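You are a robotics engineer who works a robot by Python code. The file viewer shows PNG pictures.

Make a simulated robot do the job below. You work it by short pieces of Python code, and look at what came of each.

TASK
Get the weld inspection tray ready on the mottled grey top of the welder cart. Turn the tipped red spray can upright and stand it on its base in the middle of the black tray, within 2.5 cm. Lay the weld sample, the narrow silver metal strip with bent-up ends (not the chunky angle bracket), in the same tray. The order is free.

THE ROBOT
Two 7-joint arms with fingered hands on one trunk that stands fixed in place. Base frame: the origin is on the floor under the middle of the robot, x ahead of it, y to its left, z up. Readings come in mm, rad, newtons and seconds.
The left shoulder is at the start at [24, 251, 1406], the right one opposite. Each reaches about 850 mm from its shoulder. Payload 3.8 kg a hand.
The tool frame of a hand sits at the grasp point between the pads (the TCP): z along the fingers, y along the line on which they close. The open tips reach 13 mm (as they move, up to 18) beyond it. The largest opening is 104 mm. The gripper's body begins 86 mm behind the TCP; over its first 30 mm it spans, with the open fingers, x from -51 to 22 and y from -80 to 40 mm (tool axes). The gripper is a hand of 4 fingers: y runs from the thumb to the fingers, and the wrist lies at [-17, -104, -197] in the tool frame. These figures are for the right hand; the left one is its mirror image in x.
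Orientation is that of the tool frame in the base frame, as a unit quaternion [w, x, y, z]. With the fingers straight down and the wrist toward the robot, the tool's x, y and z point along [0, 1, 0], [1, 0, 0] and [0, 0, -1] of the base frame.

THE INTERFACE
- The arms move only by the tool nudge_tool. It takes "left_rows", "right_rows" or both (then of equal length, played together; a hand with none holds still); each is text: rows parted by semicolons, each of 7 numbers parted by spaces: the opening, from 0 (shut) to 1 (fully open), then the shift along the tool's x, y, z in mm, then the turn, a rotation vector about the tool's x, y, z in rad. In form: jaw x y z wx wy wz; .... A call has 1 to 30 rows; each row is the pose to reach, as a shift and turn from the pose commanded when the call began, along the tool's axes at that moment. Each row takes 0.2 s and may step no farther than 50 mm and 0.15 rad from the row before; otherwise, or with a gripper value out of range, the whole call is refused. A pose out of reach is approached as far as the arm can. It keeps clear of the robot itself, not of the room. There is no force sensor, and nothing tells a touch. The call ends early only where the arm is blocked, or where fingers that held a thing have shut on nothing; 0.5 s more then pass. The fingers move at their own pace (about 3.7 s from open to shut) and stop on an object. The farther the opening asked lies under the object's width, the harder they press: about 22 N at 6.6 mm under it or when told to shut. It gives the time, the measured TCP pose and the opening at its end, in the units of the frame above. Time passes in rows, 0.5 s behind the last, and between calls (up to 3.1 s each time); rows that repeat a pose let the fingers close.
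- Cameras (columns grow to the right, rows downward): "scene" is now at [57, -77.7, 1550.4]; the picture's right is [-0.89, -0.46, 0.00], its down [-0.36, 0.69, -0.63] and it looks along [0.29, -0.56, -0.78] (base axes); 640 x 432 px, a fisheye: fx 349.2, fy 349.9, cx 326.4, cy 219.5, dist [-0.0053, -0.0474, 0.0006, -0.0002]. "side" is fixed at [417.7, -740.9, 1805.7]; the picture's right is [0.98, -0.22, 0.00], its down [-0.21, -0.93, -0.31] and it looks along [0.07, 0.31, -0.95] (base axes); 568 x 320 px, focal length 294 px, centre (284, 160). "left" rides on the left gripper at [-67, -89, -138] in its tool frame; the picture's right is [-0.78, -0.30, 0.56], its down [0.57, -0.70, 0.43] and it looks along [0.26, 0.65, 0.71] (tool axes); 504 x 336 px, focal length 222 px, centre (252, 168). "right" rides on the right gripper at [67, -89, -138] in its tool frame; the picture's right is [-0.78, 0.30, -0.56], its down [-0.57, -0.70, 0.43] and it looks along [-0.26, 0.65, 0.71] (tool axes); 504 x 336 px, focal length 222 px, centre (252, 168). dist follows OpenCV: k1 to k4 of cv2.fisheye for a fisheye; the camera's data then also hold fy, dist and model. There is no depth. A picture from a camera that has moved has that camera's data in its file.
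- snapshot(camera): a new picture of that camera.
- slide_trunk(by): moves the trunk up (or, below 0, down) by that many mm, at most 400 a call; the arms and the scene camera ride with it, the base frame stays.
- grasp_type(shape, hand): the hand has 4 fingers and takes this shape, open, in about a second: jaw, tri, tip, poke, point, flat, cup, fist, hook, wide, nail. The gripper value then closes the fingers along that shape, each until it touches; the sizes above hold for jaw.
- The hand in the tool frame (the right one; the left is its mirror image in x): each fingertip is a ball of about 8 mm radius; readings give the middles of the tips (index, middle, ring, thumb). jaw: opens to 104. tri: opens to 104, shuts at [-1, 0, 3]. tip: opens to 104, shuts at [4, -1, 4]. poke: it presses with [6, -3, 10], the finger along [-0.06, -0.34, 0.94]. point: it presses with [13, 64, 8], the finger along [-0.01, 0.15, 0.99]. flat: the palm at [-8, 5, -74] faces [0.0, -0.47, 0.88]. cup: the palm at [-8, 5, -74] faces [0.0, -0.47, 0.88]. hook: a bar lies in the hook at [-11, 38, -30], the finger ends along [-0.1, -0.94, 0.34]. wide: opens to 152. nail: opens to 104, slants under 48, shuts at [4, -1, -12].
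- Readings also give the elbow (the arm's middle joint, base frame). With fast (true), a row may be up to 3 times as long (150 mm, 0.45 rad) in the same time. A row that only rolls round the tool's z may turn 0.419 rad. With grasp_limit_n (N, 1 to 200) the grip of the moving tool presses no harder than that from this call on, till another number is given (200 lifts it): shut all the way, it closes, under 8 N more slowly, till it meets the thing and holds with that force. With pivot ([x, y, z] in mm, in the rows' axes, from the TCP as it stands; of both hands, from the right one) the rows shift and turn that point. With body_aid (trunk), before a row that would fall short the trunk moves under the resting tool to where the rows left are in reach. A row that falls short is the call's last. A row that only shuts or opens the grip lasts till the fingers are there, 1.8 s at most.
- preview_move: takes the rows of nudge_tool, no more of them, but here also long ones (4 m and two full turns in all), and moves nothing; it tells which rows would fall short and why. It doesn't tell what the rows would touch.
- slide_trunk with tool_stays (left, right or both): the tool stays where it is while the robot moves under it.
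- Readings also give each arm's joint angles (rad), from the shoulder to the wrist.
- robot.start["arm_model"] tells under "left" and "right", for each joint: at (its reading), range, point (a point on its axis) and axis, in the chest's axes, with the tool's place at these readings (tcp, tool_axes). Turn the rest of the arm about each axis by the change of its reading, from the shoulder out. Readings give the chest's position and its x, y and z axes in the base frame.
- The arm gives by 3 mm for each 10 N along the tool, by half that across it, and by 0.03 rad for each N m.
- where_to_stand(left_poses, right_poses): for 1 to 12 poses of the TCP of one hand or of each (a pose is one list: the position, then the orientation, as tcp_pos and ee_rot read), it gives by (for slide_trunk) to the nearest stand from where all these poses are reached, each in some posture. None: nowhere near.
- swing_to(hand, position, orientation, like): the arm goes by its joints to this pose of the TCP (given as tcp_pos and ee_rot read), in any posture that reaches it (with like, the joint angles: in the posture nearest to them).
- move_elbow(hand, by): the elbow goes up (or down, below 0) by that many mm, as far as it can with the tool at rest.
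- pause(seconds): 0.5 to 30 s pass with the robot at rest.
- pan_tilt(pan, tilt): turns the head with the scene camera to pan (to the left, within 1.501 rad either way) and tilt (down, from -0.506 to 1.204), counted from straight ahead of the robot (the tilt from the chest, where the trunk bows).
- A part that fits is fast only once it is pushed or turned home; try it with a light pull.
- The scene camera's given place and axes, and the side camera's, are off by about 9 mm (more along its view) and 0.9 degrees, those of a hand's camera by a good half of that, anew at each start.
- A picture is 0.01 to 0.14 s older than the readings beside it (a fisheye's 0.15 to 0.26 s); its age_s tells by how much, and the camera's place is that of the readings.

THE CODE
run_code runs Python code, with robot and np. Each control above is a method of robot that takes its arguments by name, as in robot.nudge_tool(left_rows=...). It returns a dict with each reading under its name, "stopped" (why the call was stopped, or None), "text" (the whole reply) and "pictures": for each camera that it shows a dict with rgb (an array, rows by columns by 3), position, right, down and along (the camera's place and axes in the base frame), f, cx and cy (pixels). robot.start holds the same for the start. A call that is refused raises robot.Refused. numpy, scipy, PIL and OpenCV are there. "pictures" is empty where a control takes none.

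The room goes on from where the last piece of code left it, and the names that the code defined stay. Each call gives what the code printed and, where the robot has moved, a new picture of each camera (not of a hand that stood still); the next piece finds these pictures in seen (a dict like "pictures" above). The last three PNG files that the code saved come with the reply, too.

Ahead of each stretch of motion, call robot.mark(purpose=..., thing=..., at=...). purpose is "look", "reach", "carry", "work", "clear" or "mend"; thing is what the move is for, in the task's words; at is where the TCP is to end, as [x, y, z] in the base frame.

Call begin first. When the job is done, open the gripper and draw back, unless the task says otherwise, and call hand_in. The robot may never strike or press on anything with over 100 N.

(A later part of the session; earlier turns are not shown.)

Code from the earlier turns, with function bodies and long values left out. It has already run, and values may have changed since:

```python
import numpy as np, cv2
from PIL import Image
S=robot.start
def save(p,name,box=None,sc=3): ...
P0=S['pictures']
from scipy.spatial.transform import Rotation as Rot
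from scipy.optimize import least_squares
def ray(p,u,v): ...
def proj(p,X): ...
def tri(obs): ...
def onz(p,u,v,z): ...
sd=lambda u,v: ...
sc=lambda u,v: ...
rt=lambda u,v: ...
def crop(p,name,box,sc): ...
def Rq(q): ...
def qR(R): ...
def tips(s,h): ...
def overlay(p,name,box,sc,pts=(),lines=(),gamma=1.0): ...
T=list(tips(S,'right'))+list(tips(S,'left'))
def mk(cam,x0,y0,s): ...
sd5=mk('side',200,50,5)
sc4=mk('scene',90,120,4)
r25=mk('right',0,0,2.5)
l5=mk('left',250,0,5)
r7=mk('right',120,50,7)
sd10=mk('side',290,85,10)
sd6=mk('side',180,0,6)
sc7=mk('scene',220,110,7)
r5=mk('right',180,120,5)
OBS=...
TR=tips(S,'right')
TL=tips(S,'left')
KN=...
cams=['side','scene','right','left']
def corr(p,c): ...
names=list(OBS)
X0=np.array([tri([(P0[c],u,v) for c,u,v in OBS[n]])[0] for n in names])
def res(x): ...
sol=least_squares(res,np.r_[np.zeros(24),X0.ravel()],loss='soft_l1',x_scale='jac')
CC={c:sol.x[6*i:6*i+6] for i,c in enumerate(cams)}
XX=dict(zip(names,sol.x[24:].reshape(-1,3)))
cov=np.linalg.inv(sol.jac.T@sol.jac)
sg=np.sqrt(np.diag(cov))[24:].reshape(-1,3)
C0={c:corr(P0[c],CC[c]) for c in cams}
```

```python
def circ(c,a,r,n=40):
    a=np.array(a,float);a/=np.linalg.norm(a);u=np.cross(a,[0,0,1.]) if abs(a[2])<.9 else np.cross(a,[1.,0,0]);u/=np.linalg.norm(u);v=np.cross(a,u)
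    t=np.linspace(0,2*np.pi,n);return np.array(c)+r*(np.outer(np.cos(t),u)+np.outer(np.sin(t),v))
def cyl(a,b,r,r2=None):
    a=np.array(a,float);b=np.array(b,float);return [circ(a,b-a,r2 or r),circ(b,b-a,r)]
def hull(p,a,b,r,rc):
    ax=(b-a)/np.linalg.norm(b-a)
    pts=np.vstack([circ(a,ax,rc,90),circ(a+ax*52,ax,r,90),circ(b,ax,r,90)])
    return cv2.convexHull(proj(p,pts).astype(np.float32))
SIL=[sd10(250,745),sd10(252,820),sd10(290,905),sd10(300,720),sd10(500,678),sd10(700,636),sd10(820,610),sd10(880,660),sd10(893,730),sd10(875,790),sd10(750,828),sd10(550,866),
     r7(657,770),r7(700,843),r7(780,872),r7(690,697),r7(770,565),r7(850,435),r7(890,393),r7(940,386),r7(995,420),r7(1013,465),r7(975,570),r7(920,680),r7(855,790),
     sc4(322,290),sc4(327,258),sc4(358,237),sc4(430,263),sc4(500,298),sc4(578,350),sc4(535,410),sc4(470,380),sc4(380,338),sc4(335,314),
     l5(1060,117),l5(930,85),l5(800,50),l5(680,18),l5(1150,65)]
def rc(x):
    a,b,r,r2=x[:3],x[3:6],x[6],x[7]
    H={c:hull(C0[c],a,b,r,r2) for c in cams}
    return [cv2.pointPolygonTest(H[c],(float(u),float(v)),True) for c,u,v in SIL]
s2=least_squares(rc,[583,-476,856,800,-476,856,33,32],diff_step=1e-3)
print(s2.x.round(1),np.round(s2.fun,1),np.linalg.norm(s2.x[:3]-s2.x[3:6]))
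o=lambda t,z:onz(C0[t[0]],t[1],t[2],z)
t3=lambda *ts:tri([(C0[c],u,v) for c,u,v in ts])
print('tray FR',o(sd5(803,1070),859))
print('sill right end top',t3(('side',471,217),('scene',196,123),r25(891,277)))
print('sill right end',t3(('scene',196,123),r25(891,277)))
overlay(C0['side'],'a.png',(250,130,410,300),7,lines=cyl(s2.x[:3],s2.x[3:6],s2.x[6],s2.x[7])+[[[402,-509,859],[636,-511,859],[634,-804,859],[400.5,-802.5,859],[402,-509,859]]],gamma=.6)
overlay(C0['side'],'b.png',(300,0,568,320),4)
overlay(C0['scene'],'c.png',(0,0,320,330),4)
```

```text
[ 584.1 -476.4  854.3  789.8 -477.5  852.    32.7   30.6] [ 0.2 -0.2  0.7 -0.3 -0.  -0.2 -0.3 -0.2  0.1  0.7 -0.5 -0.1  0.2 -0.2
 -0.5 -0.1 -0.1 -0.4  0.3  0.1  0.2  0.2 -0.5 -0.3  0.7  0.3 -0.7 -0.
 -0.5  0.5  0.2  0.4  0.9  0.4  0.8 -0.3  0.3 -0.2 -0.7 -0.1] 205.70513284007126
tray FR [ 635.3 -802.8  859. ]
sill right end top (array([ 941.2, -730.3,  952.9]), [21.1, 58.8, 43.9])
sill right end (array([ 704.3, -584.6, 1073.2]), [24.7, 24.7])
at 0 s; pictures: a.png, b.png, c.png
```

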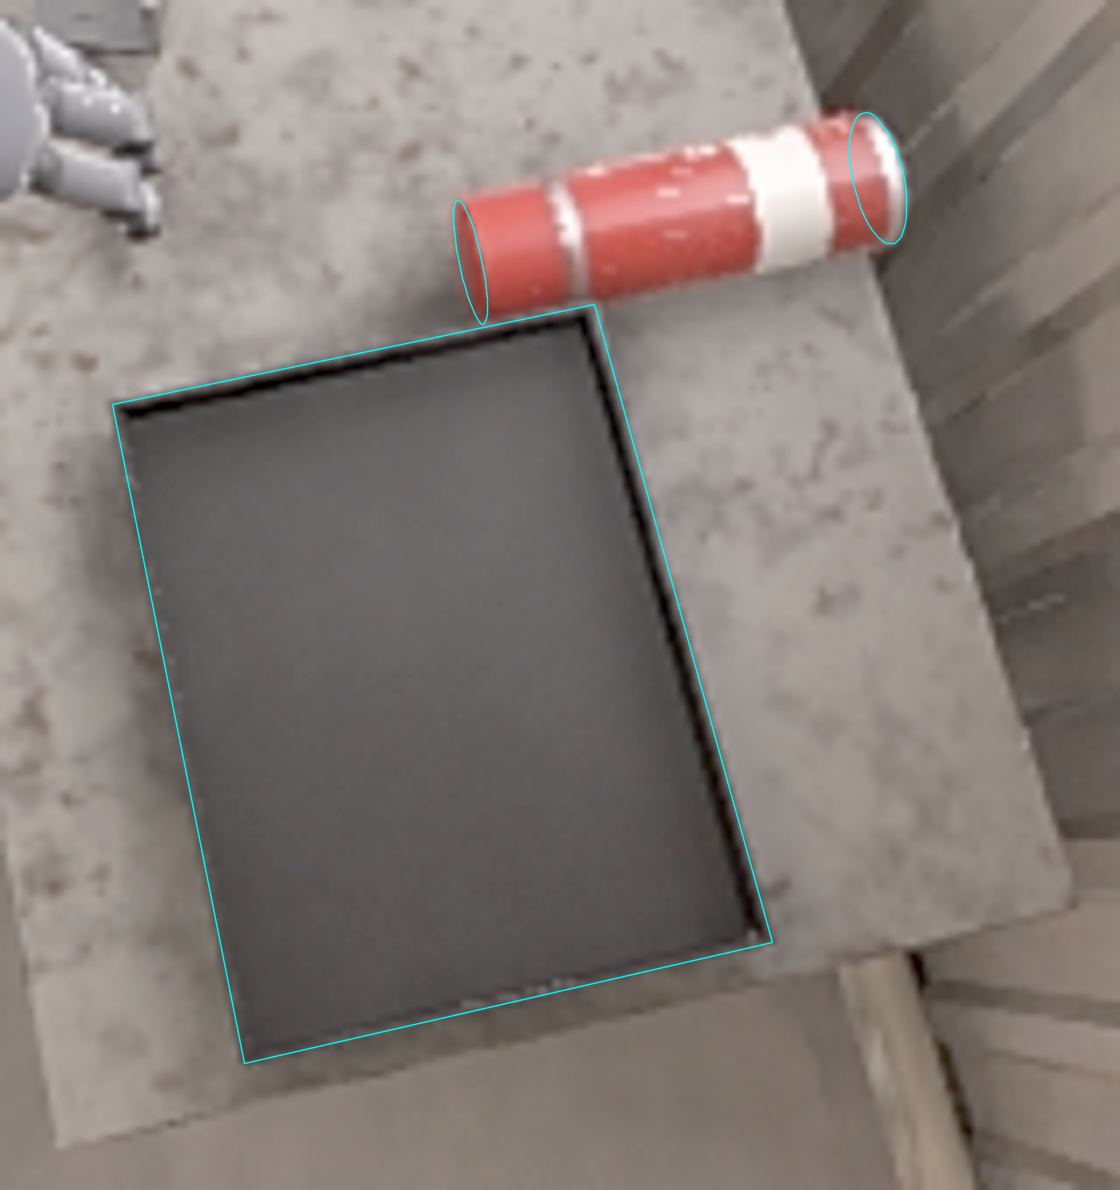

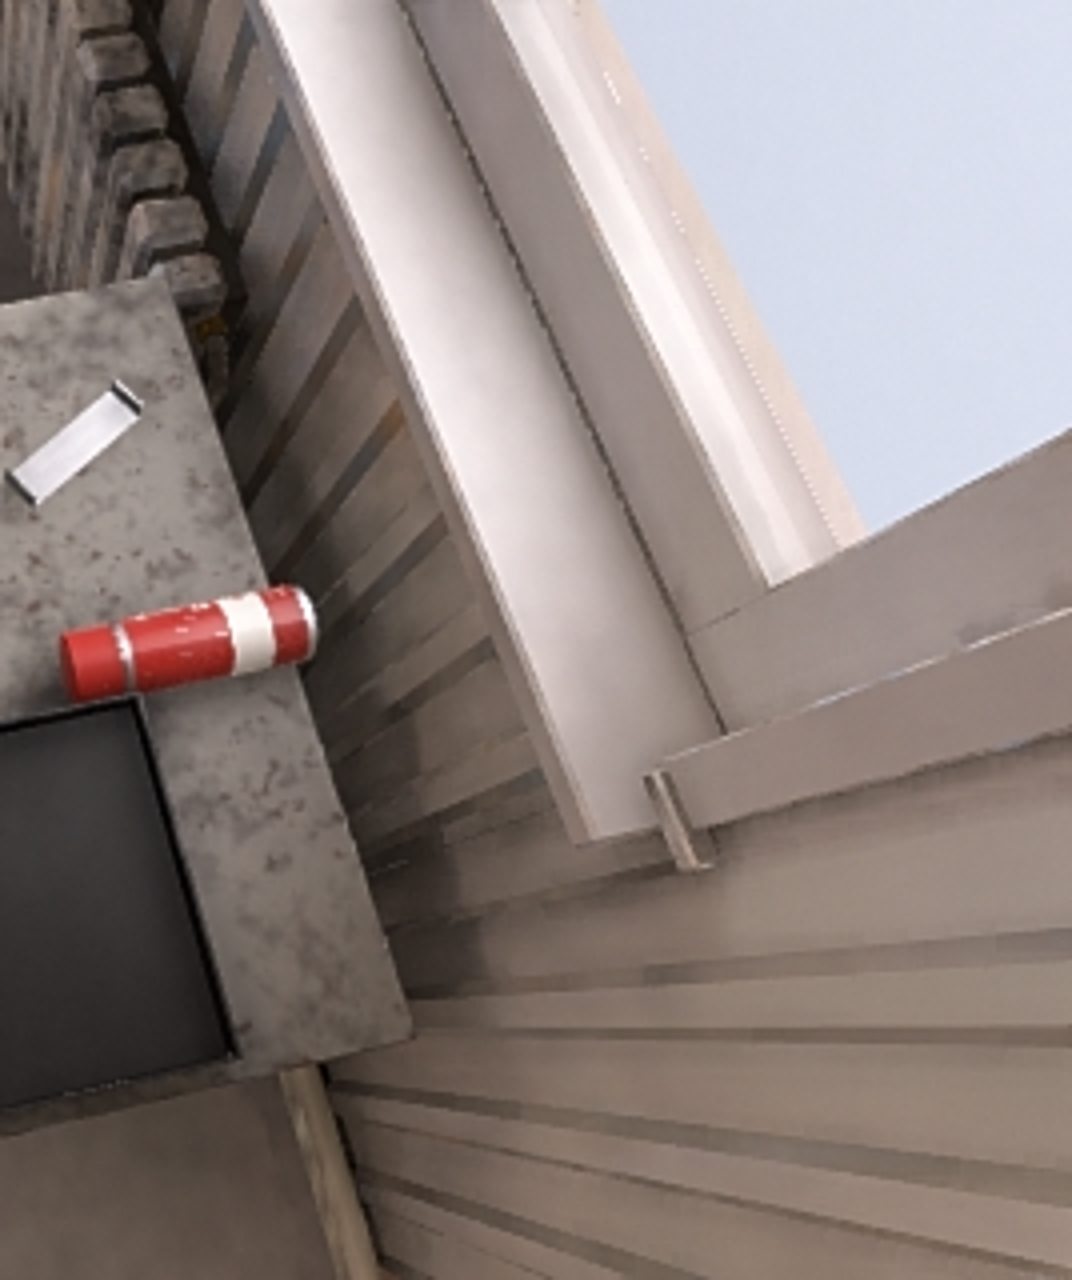

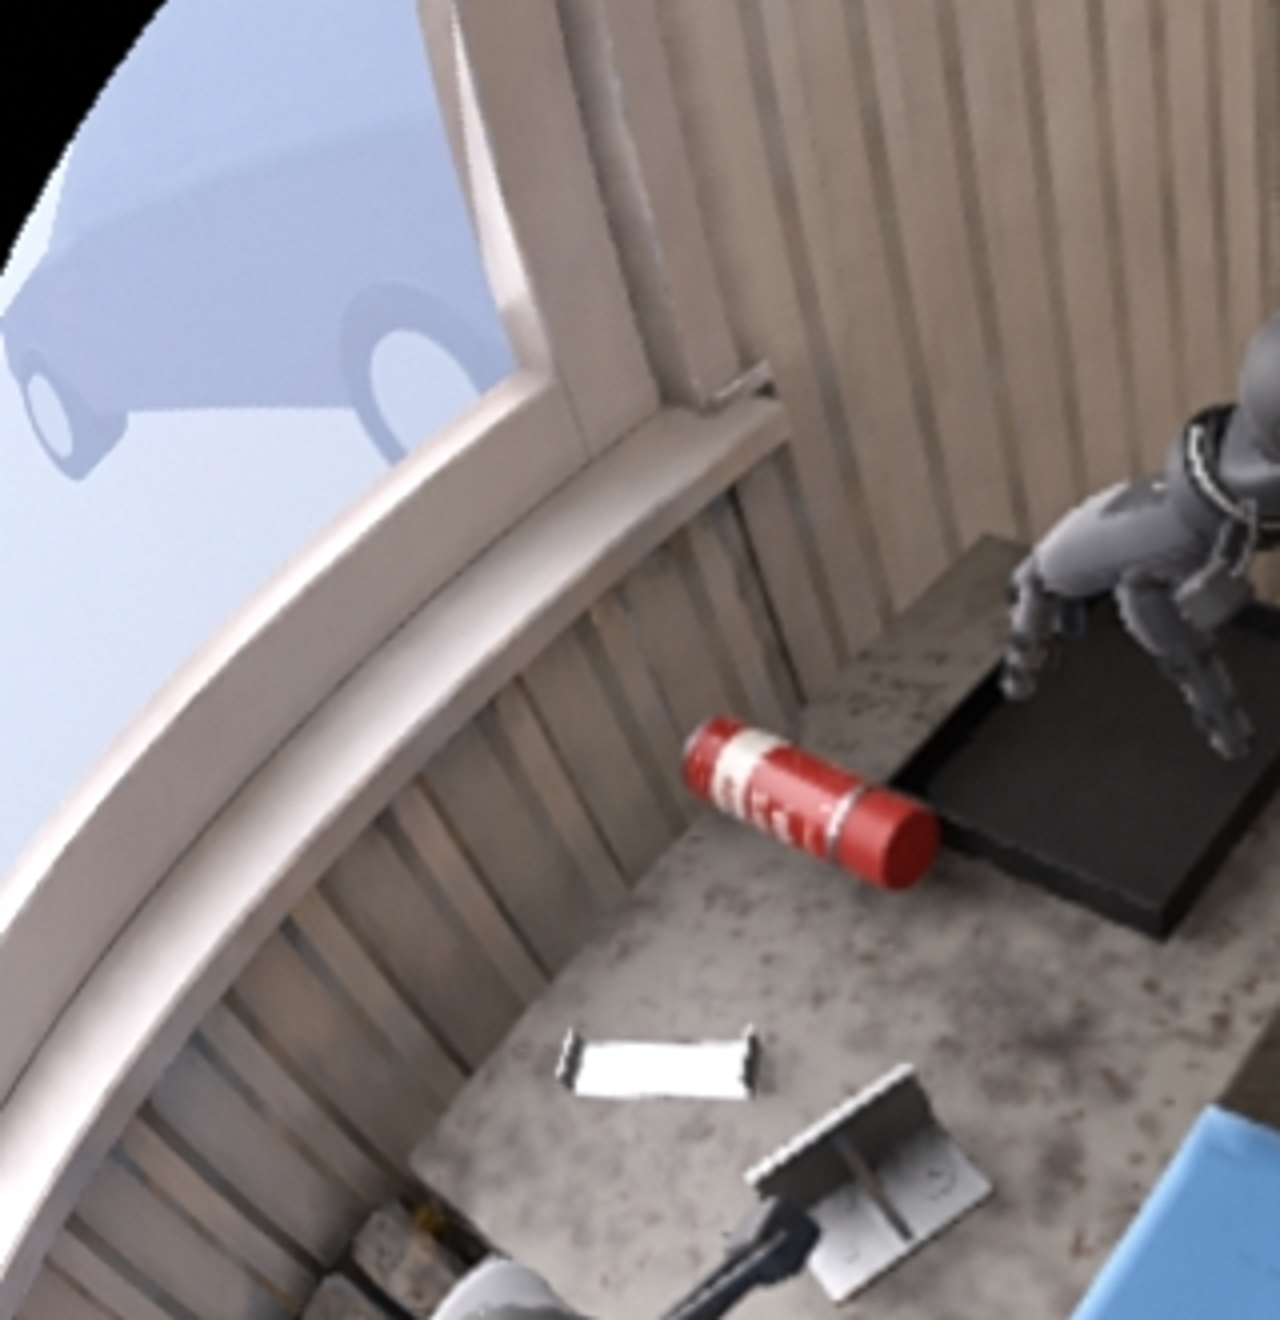

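```python
print('sill',t3(('side',448,209),('scene',195,100.3),r25(890,275)))
def Rz(d): return Rot.from_euler('z',d,degrees=True).as_matrix()
def Ry(d): return Rot.from_euler('y',d,degrees=True).as_matrix()
RD=np.array([[0,1,0],[1,0,0],[0,0,-1.]]).T
def down(yaw): return Rz(yaw)@RD
def pose(p,R): return [float(a) for a in p]+qR(R)
def canR(th): return Ry(-th)@down(90)
print(canR(30).round(2))
ps={'strip':pose([648,-260,826],down(-60)),'strip_put':pose([518,-568,832],down(-90))}
for th in (0,15,30,45):
    ps['can%d'%th]=pose([690,-477,848],canR(th))
    for yaw in (-90,-120,-150):
        ps['put%d_%d'%(th,yaw)]=pose([518,-657,930],Rz(yaw)@Ry(90)@canR(th))
for k,v in ps.items():
    r=robot.where_to_stand(right_poses=[v]); print(k,r['text'][:300])
```

```text
sill (array([ 872.6, -702.1, 1017.2]), [9.9, 5.6, 14.9])
[[-0.87  0.    0.5 ]
 [ 0.    1.    0.  ]
 [-0.5   0.   -0.87]]
strip by: -400.0
strip_put by: -300.0
can0 by: None
put0_-90 by: None
put0_-120 by: -500.0
put0_-150 by: -300.0
can15 by: None
put15_-90 by: None
put15_-120 by: -500.0
put15_-150 by: -300.0
can30 by: -500.0
put30_-90 by: None
put30_-120 by: -400.0
put30_-150 by: -300.0
can45 by: -500.0
put45_-90 by: None
put45_-120 by: -400.0
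put45_-150 by: -300.0
at 0 s; pictures: scene, side
```

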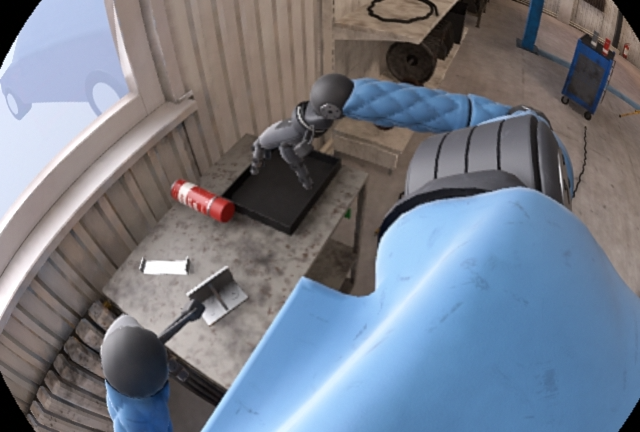

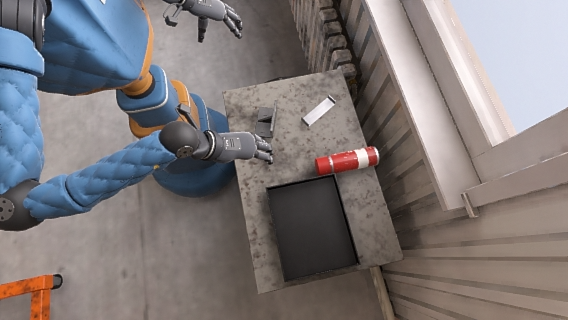

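```python
AM=S['arm_model']
def chest(s): return np.array(s['chest position'],float),np.array(s['chest axes'],float).T
def fk(q,h='right',ch=None):
    m=AM[h];R=np.eye(3);t=np.zeros(3);pts=[]
    for i in range(7):
        a=np.array(m['axis'][i]);p=np.array(m['point'][i]);pts.append(R@p+t)
        Ri=Rot.from_rotvec(a/np.linalg.norm(a)*(q[i]-m['at'][i])).as_matrix()
        t=R@(p-Ri@p)+t;R=R@Ri
    P=R@np.array(m['tcp'])+t;Rt=R@np.array(m['tool_axes']).T;pts=np.array(pts)
    if ch is not None: P=ch[1]@P+ch[0];Rt=ch[1]@Rt;pts=pts@ch[1].T+ch[0]
    return P,Rt,pts
P,Rt,pts=fk(S['right_joint angles'],ch=chest(S));print(P,Rt.round(2),pts.round())
def ik(p,R,ch,q0,h='right',w=0.5):
    lo,hi=np.array(AM[h]['range']).T
    def f(q):
        P,Rt,_=fk(q,h,ch);return np.r_[P-p,300*Rot.from_matrix(Rt@R.T).as_rotvec(),w*(q-q0)]
    s=least_squares(f,np.clip(q0,lo+.01,hi-.01),bounds=(lo,hi));return s.x,np.linalg.norm(s.fun[:6])
q0=np.array(S['right_joint angles'])
np.set_printoptions(suppress=True,linewidth=160)
for dz in (-400,-500):
    ch=(chest(S)[0]+[0,0,dz],chest(S)[1])
    for k,v in ps.items():
        q,e=ik(np.array(v[:3]),Rq(v[3:]),ch,q0);print(dz,k,q.round(2),round(e,1),fk(q,ch=ch)[2][3].round())
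print(robot.preview_move(right_rows="1 209 279 266 0 0 1.047")['text'])
```

```text
[ 367.73410864 -468.21660937 1094.22718952] [[ 0.  1.  0.]
 [ 1. -0. -0.]
 [-0.  0. -1.]] [[  24. -181. 1406.]
 [  24. -250. 1406.]
 [  -0. -338. 1373.]
 [ -29. -548. 1291.]
 [  70. -546. 1283.]
 [ 263. -485. 1291.]
 [ 296. -485. 1247.]]
-400 strip [-1.15  2.57  1.01  1.48  1.31 -1.36  1.93] 63.6 [ 291. -405. 1104.]
-400 strip_put [ 1.08  0.9  -0.64  1.34  0.41 -2.01  1.47] 0.0 [ 223. -493.  924.]
-400 can0 [-1.15  2.48  0.62  0.66  2.86 -1.35 -1.84] 127.9 [ 278. -434. 1089.]
-400 put0_-90 [ 1.17  1.04 -0.29  0.19  2.17 -1.73 -0.05] 83.9 [ 193. -524.  964.]
-400 put0_-120 [ 0.87  0.92  0.59  0.53  1.56 -1.44  0.12] 0.0 [ 179. -517.  906.]
-400 put0_-150 [ 0.12  0.83  0.63  1.45  1.46 -0.63  0.84] 0.0 [  71. -500.  805.]
-400 can15 [-1.15  2.42  0.68  0.72  2.86 -1.2  -1.98] 94.1 [ 268. -449. 1086.]
-400 put15_-90 [ 1.32  1.05 -0.38  0.19  1.95 -1.72 -0.19] 78.0 [ 195. -525.  989.]
-400 put15_-120 [ 0.88  0.97  0.44  0.64  1.48 -1.44  0.14] 0.0 [ 172. -524.  916.]
-400 put15_-150 [ 0.05  1.01  0.58  1.48  1.29 -0.73  1.03] 0.0 [  56. -531.  848.]
-400 can30 [-1.15  2.34  0.75  0.83  2.86 -1.03 -2.13] 68.0 [ 251. -469. 1081.]
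-400 put30_-90 [-1.15  1.88  1.    0.59  2.86 -1.41 -0.32] 81.3 [ 143. -550. 1040.]
-400 put30_-120 [ 0.9   1.02  0.3   0.76  1.37 -1.44  0.16] 0.0 [ 168. -529.  927.]
-400 put30_-150 [-0.01  1.22  0.48  1.49  1.24 -0.81  1.15] 0.0 [  49. -558.  908.]
-400 can45 [-1.15  2.55  0.    0.73  0.83  1.08  0.37] 26.5 [ 282. -429. 1086.]
-400 put45_-90 [-1.15  2.    0.89  0.44  2.86 -1.43 -0.49] 53.0 [ 174. -534. 1050.]
-400 put45_-120 [-1.02  1.78  1.01  0.87  2.43 -0.96  0.04] 0.0 [ 110. -561. 1040.]
-400 put45_-150 [-0.44  1.54  0.65  1.46  1.34 -0.8   1.25] 0.0 [  49. -573. 1003.]
-500 strip [-1.15  2.57  1.26  1.38  1.28 -1.59  1.77] 55.1 [ 290. -402. 1011.]
-500 strip_put [ 1.63  0.99 -1.24  1.26  0.78 -2.01  1.54] 0.0 [ 223. -505.  926.]
-500 can0 [-1.15  2.56  0.7   0.4   2.86 -1.58 -1.81] 124.6 [ 291. -410.  997.]
-500 put0_-90 [ 1.44  1.06 -0.4   0.19  2.12 -1.74  0.11] 78.9 [ 194. -526.  909.]
-500 put0_-120 [ 1.03  0.98  0.45  0.65  1.54 -1.45  0.35] 0.0 [ 183. -525.  840.]
-500 put0_-150 [ 0.16  1.04  0.59  1.49  1.38 -0.66  1.15] 0.0 [  70. -537.  764.]
-500 can15 [-1.15  2.52  0.76  0.43  2.86 -1.45 -1.94] 87.0 [ 284. -422.  995.]
-500 put15_-90 [-1.15  1.92  1.24  0.45  2.86 -1.57 -0.05] 90.6 [ 155. -543.  952.]
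-500 put15_-120 [ 1.19  1.01  0.31  0.62  1.34 -1.52  0.28] 0.0 [ 186. -529.  870.]
-500 put15_-150 [-0.1   1.33  0.61  1.48  1.44 -0.67  1.24] 0.0 [  42. -568.  844.]
-500 can30 [-1.15  2.45  0.84  0.5   2.86 -1.3  -2.09] 53.3 [ 273. -439.  992.]
-500 put30_-90 [-1.15  2.04  1.12  0.27  2.86 -1.62 -0.25] 73.5 [ 186. -525.  962.]
-500 put30_-120 [-1.04  1.85  1.22  0.63  2.54 -1.17  0.1 ] 0.0 [ 131. -552.  955.]
-500 put30_-150 [-0.33  1.52  0.75  1.43  1.46 -0.8   1.23] 0.0 [  46. -573.  903.]
-500 can45 [-1.15  2.33  0.94  0.66  2.86 -1.11 -2.26] 29.1 [ 252. -467.  985.]
-500 put45_-90 [-1.12  2.12  1.22  0.19  2.57 -1.63 -0.38] 60.4 [ 202. -511.  979.]
-500 put45_-120 [-0.91  1.9   1.16  0.68  2.26 -1.19  0.15] 0.0 [ 135. -547.  975.]
-500 put45_-150 [-0.43  1.68  0.81  1.34  1.45 -0.98  1.18] 0.0 [  67. -569.  948.]
right hand would fall short: row 1 (row 1: the arm is stretched; short by 53.0 mm and 0.14 rad; the last pose is in reach with the trunk moved by -200.0 mm; with body_aid the robot looks for a place from which the rows are in reach)
right fingertips at the last pose, as now bent (base frame): [[687.0, -305.0, 824.0], [667.0, -317.0, 823.0], [646.0, -328.0, 827.0], [617.0, -208.0, 826.0]]
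at 0 s; pictures: scene, side
```

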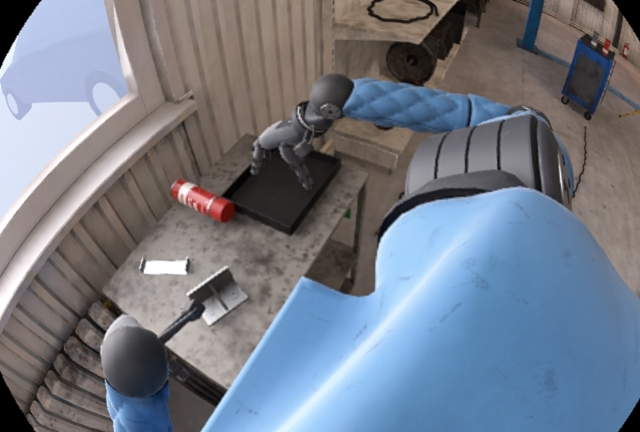

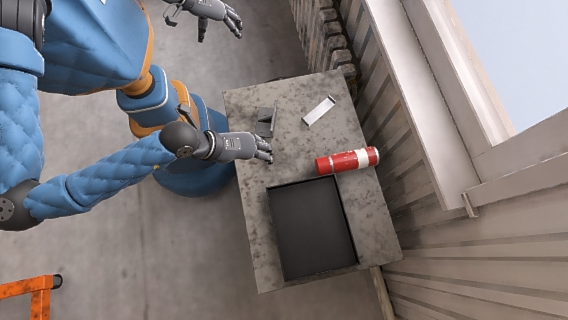

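```python
cur={'p':np.array(S['right_tcp_pos'],float),'R':Rq(S['right_ee_rot'])}
def rowstr(L,base=None):
    b=base or cur
    return '; '.join('%.4f %.2f %.2f %.2f %.4f %.4f %.4f'%(j,*(b['R'].T@(np.array(p)-b['p'])),*Rot.from_matrix(b['R'].T@R).as_rotvec()) for j,p,R in L)
rng=np.random.default_rng(0)
def best(p,R,ch,n=12,h='right'):
    lo,hi=np.array(AM[h]['range']).T;out=[]
    for i in range(n):
        q,e=ik(np.array(p,float),R,ch,lo+(hi-lo)*rng.uniform(.2,.8,7),h,w=0.05);out.append((round(e,1),q.round(2)))
    out.sort(key=lambda a:a[0]);return out
for dz in (0,-100,-200,-300,-400,-500):
    ch=(chest(S)[0]+[0,0,dz],chest(S)[1])
    print(dz,[ (k,best(ps[k][:3],Rq(ps[k][3:]),ch,5)[0][0]) for k in ('strip','strip_put','can15','can30','can45')])
for k in ('strip_put','can0','can15','can30','can45','put30_-120','put30_-150'):
    v=ps[k];r=robot.preview_move(right_rows=rowstr([(1,v[:3],Rq(v[3:]))]));print(k,r['text'].split('\n')[0])
print(r.keys())
```

```text
0 [('strip', np.float64(51.3)), ('strip_put', np.float64(19.5)), ('can15', np.float64(148.2)), ('can30', np.float64(125.7)), ('can45', np.float64(112.6))]
-100 [('strip', np.float64(5.6)), ('strip_put', np.float64(0.0)), ('can15', np.float64(112.4)), ('can30', np.float64(86.0)), ('can45', np.float64(68.4))]
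-200 [('strip', np.float64(0.0)), ('strip_put', np.float64(0.0)), ('can15', np.float64(87.7)), ('can30', np.float64(57.8)), ('can45', np.float64(35.6))]
-300 [('strip', np.float64(0.0)), ('strip_put', np.float64(0.0)), ('can15', np.float64(74.4)), ('can30', np.float64(41.6)), ('can45', np.float64(15.1))]
-400 [('strip', np.float64(0.0)), ('strip_put', np.float64(0.0)), ('can15', np.float64(72.8)), ('can30', np.float64(37.8)), ('can45', np.float64(7.6))]
-500 [('strip', np.float64(0.0)), ('strip_put', np.float64(0.0)), ('can15', np.float64(82.7)), ('can30', np.float64(46.1)), ('can45', np.float64(13.0))]
strip_put right hand would fall short: row 1 (row 1: the arm is stretched; short by 16.0 mm and 0.07 rad; the last pose is in reach with the trunk moved by -150.0 mm; with body_aid the robot looks for a place from which the rows are in reach)
can0 right hand would fall short: row 1 (row 1: the arm is stretched; short by 175.0 mm and 0.681 rad; no clear posture reaches the last pose from here; with body_aid the robot looks for a place from which the rows are in reach)
can15 right hand would fall short: row 1 (row 1: the arm is stretched; short by 153.0 mm and 0.593 rad; the last pose is in reach with the trunk moved by -450.0 mm; with body_aid the robot looks for a place from which the rows are in reach)
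can30 right hand would fall short: row 1 (row 1: the arm is stretched; short by 131.0 mm and 0.541 rad; the last pose is in reach with the trunk moved by -300.0 mm; with body_aid the robot looks for a place from which the rows are in reach)
can45 right hand would fall short: row 1 (row 1: the arm is stretched; short by 115.0 mm and 0.489 rad; the last pose is in reach with the trunk moved by -350.0 mm; with body_aid the robot looks for a place from which the rows are in reach)
put30_-120 right hand would fall short: row 1 (row 1: the arm is stretched; short by 77.0 mm and 0.314 rad; the last pose is in reach with the trunk moved by -300.0 mm; with body_aid the robot looks for a place from which the rows are in reach)
put30_-150 right hand would fall short: row 1 (row 1: the arm is stretched; short by 10.0 mm and 0.052 rad; the last pose is in reach with the trunk moved by -100.0 mm; with body_aid the robot looks for a place from which the rows are in reach)
dict_keys(['stopped', 'text', 'right hand would fall short', 'right fingertips at the last pose, as now bent (base frame)', 'pictures'])
at 0 s; pictures: scene, side
```

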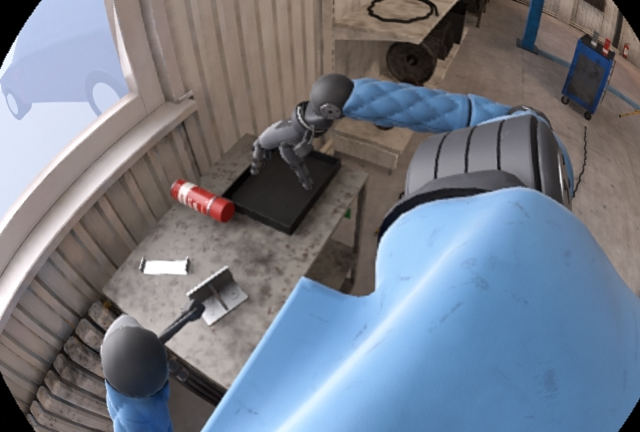

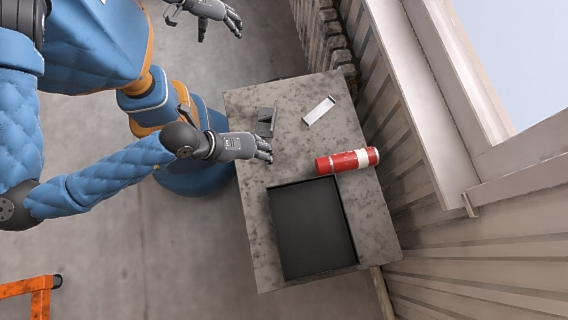

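```python
import time,re
t0=time.time()
Rf=Ry(-62)@RD
print(Rf@np.array([-17,-104,-197]))
for z in (1400,1000,700):
    out=[]
    for x in range(700 if z>800 else 450,1200,25):
        r=robot.where_to_stand(right_poses=[pose([x,-250,z],Rf)]);out.append((x,r['by']))
        if r['by'] is None or time.time()-t0>100: break
    print(z,out,time.time()-t0)
```

```text
[-222.76571832  -17.            0.65934821]
1400 [(700, 0.0), (725, 0.0), (750, 0.0), (775, 0.0), (800, 0.0), (825, 0.0), (850, None)] 0.3532569408416748
1000 [(700, -200.0), (725, -200.0), (750, -300.0), (775, -300.0), (800, -400.0), (825, -400.0), (850, -500.0), (875, -500.0), (900, -500.0), (925, -500.0), (950, -500.0), (975, None)] 1.057487964630127
700 [(450, -300.0), (475, -300.0), (500, -300.0), (525, -300.0), (550, -300.0), (575, -300.0), (600, -300.0), (625, -400.0), (650, -400.0), (675, -400.0), (700, -400.0), (725, -400.0), (750, -500.0), (775, -500.0), (800, -500.0), (825, -500.0), (850, -500.0), (875, -500.0), (900, -500.0), (925, -500.0), (950, None)] 2.123361110687256
at 0 s; pictures: scene, side
```

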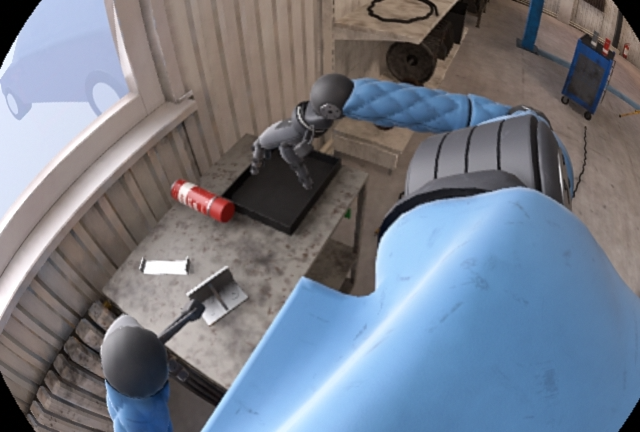

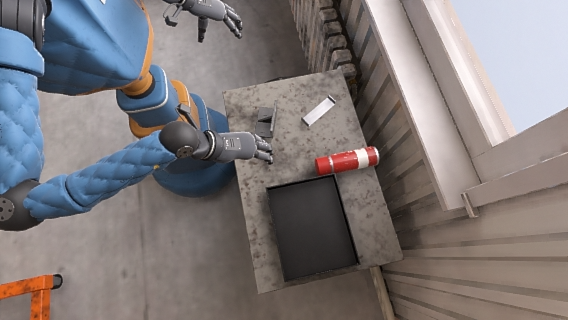

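```python
t0=time.time()
def by(x,z):
    b=robot.where_to_stand(right_poses=[pose([x,-250,z],Rf)])['by'];return 999 if b is None else -b
B={}
for lv,zs in ((0,(1400,1250,1100,1000)),(100,(1200,1100,1000,900)),(200,(1100,1000,900,800)),(300,(1000,900,800,700)),(400,(1000,900,800,700)),(500,(1000,900,800,700))):
    B[lv]=[]
    for z in zs:
        a,b=500,1200
        for _ in range(8):
            m=(a+b)/2
            if by(m,z)<=lv:a=m
            else:b=m
        B[lv].append((round(a),z))
    print(lv,B[lv],round(time.time()-t0))
```

```text
0 [(836, 1400), (724, 1250), (645, 1100), (541, 1000)] 2
100 [(746, 1200), (713, 1100), (656, 1000), (552, 900)] 3
200 [(765, 1100), (735, 1000), (675, 900), (574, 800)] 5
300 [(795, 1000), (765, 900), (705, 800), (604, 700)] 7
400 [(847, 1000), (836, 900), (804, 800), (746, 700)] 8
500 [(973, 1000), (981, 900), (973, 800), (946, 700)] 10
at 0 s; pictures: scene, side
```

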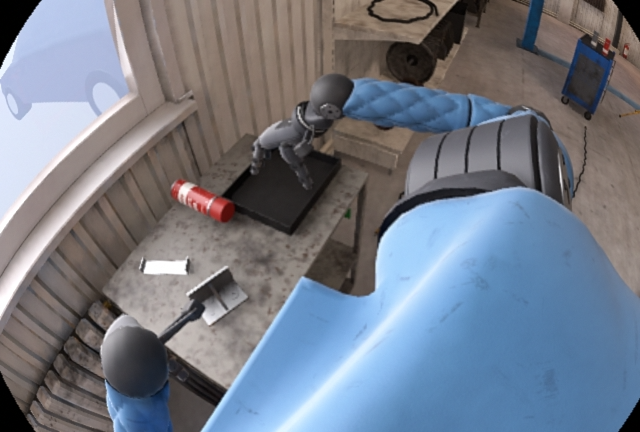

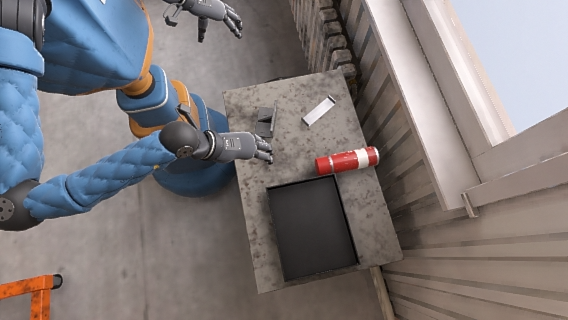

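```python
def chd(d): return (chest(S)[0]+[np.interp(d,[0,100,200,300,400],[0,11,30,60,101]),0,-d],chest(S)[1])
lo,hi=np.array(AM['right']['range']).T
def ikm(p,R,ch,q0,w=1.0):
    def f(q):
        P,Rt,_=fk(q,'right',ch);m=np.minimum(q-lo,hi-q)
        return np.r_[P-p,300*Rot.from_matrix(Rt@R.T).as_rotvec(),w*(q-q0),3*np.maximum(0,.5-m)]
    s=least_squares(f,np.clip(q0,lo+.01,hi-.01),bounds=(lo,hi));return s.x,np.linalg.norm(s.fun[:6])
from scipy.spatial.transform import Slerp
def seg(p0,R0,p1,R1,n):
    sl=Slerp([0,1],Rot.from_matrix([R0,R1]));return [(np.array(p0)+(np.array(p1)-np.array(p0))*t,sl(t).as_matrix()) for t in np.linspace(0,1,n+1)[1:]]
for d in (250,300,350,400):
    q=q0.copy();p,R=cur['p'],cur['R']
    for pp,RR in seg(p,R,[540,-340,1000],down(-40),5): q,e=ikm(pp,RR,chd(0),q)
    p,R=pp,RR
    for dd in np.linspace(0,d,6): q,e=ikm(p,R,chd(dd),q)
    print('d',d,q.round(2),round(e,1))
    th=30
    for nm,p1,R1 in (('above',[648,-260,890],down(-60)),('strip',[648,-260,822],down(-60)),('mid',[600,-400,930],down(-75)),('put',[518,-568,828],down(-90)),('up',[518,-568,930],down(-90)),('turn',[560,-540,960],down(0)),('precan',[650,-477,930],canR(th)),('can',[690,-477,848],canR(th)),('lift',[660,-477,960],canR(th)),('put',[518,-657,935],Rz(-135)@Ry(90)@canR(th))):
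        em=0
        for pp,RR in seg(p,R,p1,R1,5): q,e=ikm(pp,RR,chd(d),q);em=max(em,e)
        p,R=pp,RR;print('  ',nm,q.round(2),round(em,1),fk(q,ch=chd(d))[2][3].round())
```

```text
d 250 [ 1.57  1.04 -1.42  2.01  0.97 -1.73  1.57] 0.0
   above [ 1.67  0.47 -1.95  1.35  1.12 -1.51  2.  ] 0.0 [ 369. -371. 1172.]
   strip [ 1.55  0.43 -1.98  1.27  1.06 -1.41  2.05] 0.0 [ 374. -359. 1135.]
   mid [ 1.85  0.77 -2.08  1.52  1.21 -1.56  2.07] 0.0 [ 313. -456. 1209.]
   put [ 1.63  1.11 -2.07  1.47  1.03 -1.41  2.11] 0.0 [ 238. -527. 1151.]
   up [ 1.9   1.16 -2.09  1.56  1.1  -1.59  1.98] 0.0 [ 218. -536. 1189.]
   turn [ 1.93  1.38 -1.99  1.51  1.55 -0.86  0.15] 0.0 [ 157. -561. 1175.]
   precan [ 1.48  0.94 -1.56  0.75  2.37 -1.23 -2.13] 0.0 [ 281. -494. 1135.]
   can [ 1.33  0.63 -1.44  0.19  2.38 -1.3  -2.4 ] 17.2 [ 339. -416. 1090.]
   lift [ 1.52  0.89 -1.5   0.66  2.31 -1.31 -2.1 ] 9.7 [ 294. -483. 1145.]
   put [-0.4   1.29  0.35  1.24  2.37 -0.53  0.07] 0.0 [  63. -563. 1072.]
d 300 [ 1.86  1.05 -1.61  2.03  1.13 -1.73  1.59] 0.0
   above [ 1.85  0.48 -2.06  1.46  1.26 -1.51  2.03] 0.0 [ 375. -377. 1173.]
   strip [ 1.71  0.46 -2.07  1.42  1.16 -1.45  2.09] 0.0 [ 383. -372. 1131.]
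   mid [ 2.    0.8  -2.12  1.59  1.27 -1.62  2.05] 0.0 [ 313. -464. 1190.]
   put [ 1.77  1.19 -2.08  1.6   1.04 -1.52  2.07] 0.0 [ 228. -540. 1119.]
   up [ 2.05  1.21 -2.12  1.63  1.13 -1.7   1.93] 0.0 [ 214. -543. 1155.]
   turn [ 2.09  1.41 -2.    1.55  1.56 -1.    0.15] 0.0 [ 158. -565. 1133.]
   precan [ 1.63  1.03 -1.65  0.9   2.38 -1.24 -2.03] 0.0 [ 275. -512. 1113.]
   can [ 1.42  0.68 -1.48  0.24  2.37 -1.38 -2.33] 0.5 [ 351. -429. 1065.]
   lift [ 1.62  0.98 -1.52  0.8   2.28 -1.34 -1.99] 0.0 [ 289. -501. 1116.]
   put [-0.58  1.25  0.68  1.34  2.11 -0.63  0.32] 0.0 [  58. -562. 1024.]
d 350 [ 2.15  1.05 -1.79  2.05  1.29 -1.73  1.59] 0.0
   above [ 2.    0.51 -2.1   1.56  1.35 -1.55  2.04] 0.0 [ 380. -386. 1161.]
   strip [ 1.84  0.52 -2.07  1.56  1.23 -1.51  2.11] 0.0 [ 392. -387. 1117.]
   mid [ 2.15  0.83 -2.16  1.67  1.35 -1.68  2.03] 0.0 [ 313. -471. 1169.]
   put [ 1.94  1.27 -2.11  1.71  1.06 -1.64  2.02] 0.0 [ 221. -551. 1083.]
   up [ 2.22  1.25 -2.14  1.69  1.15 -1.81  1.88] 0.0 [ 215. -549. 1117.]
   turn [ 2.25  1.45 -2.01  1.59  1.57 -1.16  0.15] 0.0 [ 165. -567. 1088.]
   precan [ 1.8   1.1  -1.75  1.02  2.38 -1.27 -1.93] 0.0 [ 273. -525. 1088.]
   can [ 1.52  0.93 -1.58  0.72  2.37 -1.26 -2.11] 0.0 [ 322. -490. 1044.]
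   lift [ 1.76  1.05 -1.58  0.92  2.28 -1.37 -1.89] 0.0 [ 289. -515. 1089.]
   put [ 1.65  1.82 -1.74  1.43  2.47 -0.54  0.21] 0.0 [  55. -570. 1048.]
d 400 [ 2.43  1.02 -1.96  2.03  1.45 -1.73  1.56] 0.0
   above [ 2.14  0.53 -2.13  1.63  1.45 -1.59  2.02] 0.0 [ 381. -391. 1147.]
   strip [ 1.98  0.55 -2.1   1.66  1.33 -1.56  2.12] 0.0 [ 397. -397. 1105.]
   mid [ 2.3   0.84 -2.2   1.71  1.43 -1.74  1.99] 0.0 [ 312. -475. 1146.]
   put [ 2.11  1.34 -2.13  1.8   1.08 -1.76  1.96] 0.0 [ 218. -559. 1042.]
   up [ 2.38  1.27 -2.17  1.73  1.18 -1.92  1.81] 0.0 [ 219. -552. 1079.]
   turn [ 2.42  1.45 -2.03  1.6   1.59 -1.3   0.14] 0.0 [ 178. -567. 1045.]
   precan [ 1.97  1.15 -1.84  1.09  2.37 -1.32 -1.85] 0.0 [ 275. -532. 1060.]
   can [ 1.67  1.03 -1.67  0.9   2.37 -1.26 -2.  ] 0.0 [ 315. -512. 1021.]
   lift [ 1.92  1.08 -1.66  0.98  2.29 -1.43 -1.81] 0.0 [ 294. -521. 1062.]
   put [ 1.58  1.88 -1.53  1.48  2.33 -0.64  0.38] 0.0 [  55. -567. 1007.]
at 0 s; pictures: none, as the robot has not moved
```

```python
last=S
def meas(s=None,h='right'):
    s=s or last;return {'p':np.array(s[h+'_tcp_pos'],float),'R':Rq(s[h+'_ee_rot'])}
def show(r):
    print('stopped',r['stopped'],'t',r['time_s'])
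    for k in ('right_tcp_pos','right_ee_rot','right_finger_gap','right_fingertips','right_joint angles','right_elbow','chest position'): print(k,r.get(k))
def ease(n,acc=.3):
    t=(np.arange(n)+.5)/n;v=np.minimum(1,np.minimum(t,1-t)/acc+.15);s=np.cumsum(v);return s/s[-1]
def line(b,p1,R1,j,step=42,ang=.13,nmin=2):
    p1=np.array(p1,float);d=np.linalg.norm(p1-b['p']);a=Rot.from_matrix(b['R'].T@R1).magnitude();n=nmin
    while True:
        s=ease(n);m=np.diff(np.r_[0,s]).max()
        if m*d<=step and m*a<=ang:break
        n+=1
    sl=Slerp([0,1],Rot.from_matrix([b['R'],R1]))
    return [(j,b['p']+(p1-b['p'])*t,sl(min(t,1)).as_matrix()) for t in s]
def go(L,**kw):
    global last,cur
    r=robot.nudge_tool(right_rows=rowstr(L),**kw);last=r
    cur={'p':np.array(L[-1][1],float),'R':L[-1][2]}
    show(r);m=meas();print('err',(m['p']-cur['p']).round(1),np.degrees(Rot.from_matrix(m['R']@cur['R'].T).as_rotvec()).round(2));return r
def pv(L): print(robot.preview_move(right_rows=rowstr(L))['text'])
L=line(cur,[540,-340,1000],down(-40),0.47)
bl=meas(S,'left');LL=line(bl,[400,130,1075],bl['R'],1,nmin=len(L))
print(len(L),len(LL));r=robot.preview_move(right_rows=rowstr(L),left_rows=rowstr(LL,bl));print(r['text'])
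if 'short:' not in r['text'] or 'short: no' in r['text'].lower():
    robot.mark(purpose='reach',thing='weld sample',at=[648,-260,822])
    last=robot.grasp_type(shape='nail',hand='right');show(last)
    r=go(L,left_rows=rowstr(LL,bl));print(r['left_tcp_pos'],r['left_joint angles'])
```

```text
8 8
every row is in reach
left fingertips at the last pose, as now bent (base frame): [[458.0, 119.0, 1074.0], [459.0, 142.0, 1073.0], [459.0, 166.0, 1077.0], [339.0, 131.0, 1076.0]]
right fingertips at the last pose, as now bent (base frame): [[592.0, -369.0, 999.0], [578.0, -387.0, 998.0], [562.0, -405.0, 1002.0], [493.0, -301.0, 1001.0]]
stopped None t 0.9
right_tcp_pos [369.2, -468.8, 1091.7]
right_ee_rot [-0.001, 0.707, 0.707, 0.001]
right_finger_gap 98.2
right_fingertips [[11.5, 58.6, 3.1], [-10.8, -2.7, -40.9], [-30.7, -7.1, -51.0], [-0.3, -60.1, 0.9]]
right_joint angles [-0.628, 1.133, 0.506, 2.126, 0.963, -0.993, 0.368]
right_elbow [-29.5, -550.0, 1292.7]
chest position [6.6, -2.3, 1405.7]
stopped None t 3.8
right_tcp_pos [539.1, -340.1, 1002.0]
right_ee_rot [0.002, 0.906, 0.424, 0.001]
right_finger_gap 48.4
right_fingertips [[10.6, 31.2, -11.2], [-11.4, -2.7, -46.7], [-30.0, -7.6, -54.2], [0.8, -33.3, -12.7]]
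right_joint angles [0.449, 0.508, -0.466, 1.623, 0.056, -1.497, 1.093]
right_elbow [170.2, -394.9, 1156.3]
chest position [6.2, -0.8, 1405.7]
err [-0.9 -0.1  2. ] [-0.16 -0.2   0.16]
[400.2, 132.7, 1074.7] [0.339, 0.408, -0.703, 2.271, 0.087, -1.765, 0.808]
at 4 s; pictures: scene, right, left, side
```

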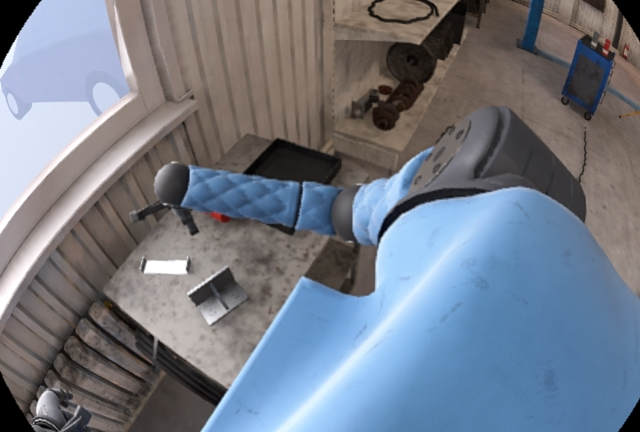

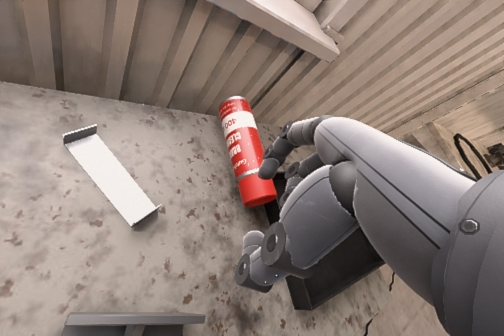

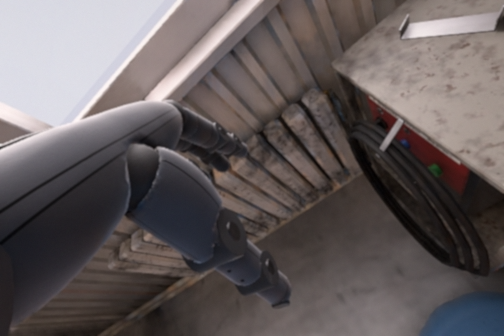

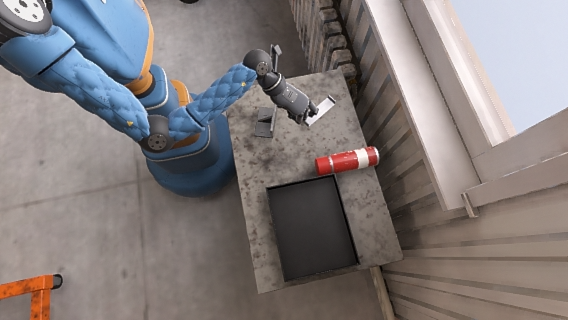

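```python
P1=dict(seen);S1=last
robot.mark(purpose='reach',thing='weld sample',at=[648,-260,822])
last=robot.slide_trunk(by=-350,tool_stays='right');print(last['text'])
overlay(P1['right'],'a.png',(40,80,300,336),5)
overlay(P1['left'],'b.png',(320,0,504,120),6)
overlay(P1['side'],'c.png',(270,60,370,150),10,pts=tips(S1,'right')[[0,3]])
```

```text
time_s: 9.7
left_tcp_pos: [398.2, 131.1, 726.3]
left_ee_rot: [-0.002, 0.708, 0.707, 0.0]
left_finger_gap: 103.6
left_shape: jaw
left_fingertips: [[-12.2, 59.1, 2.4], [11.1, 60.3, 3.7], [35.1, 59.4, -0.2], [0.0, -59.6, 1.1]]
left_joint angles: [0.215, 0.223, -0.59, 2.508, -0.199, -1.843, 0.545]
left_elbow: [123.9, 305.4, 735.4]
right_tcp_pos: [538.9, -340.5, 1002.2]
right_ee_rot: [0.002, 0.906, 0.424, 0.001]
right_finger_gap: 48.4
right_shape: nail
right_fingertips: [[10.6, 31.2, -11.2], [-11.4, -2.7, -46.7], [-30.0, -7.6, -54.2], [0.8, -33.3, -12.7]]
right_joint angles: [1.848, 1.019, -1.145, 2.044, 1.114, -2.014, 1.475]
right_elbow: [295.1, -510.7, 1075.5]
trunk travel left (down, up): [-206.0, 550.0]
chest position: [85.6, -1.1, 1055.1]
chest axes: [[0.9755, 0.0002, -0.2198], [0.0, 1.0, 0.0008], [0.2198, -0.0008, 0.9755]]
head pan, tilt: [-1.089, 0.885]
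at 10 s; pictures: scene, left, side, a.png, b.png, c.png
```

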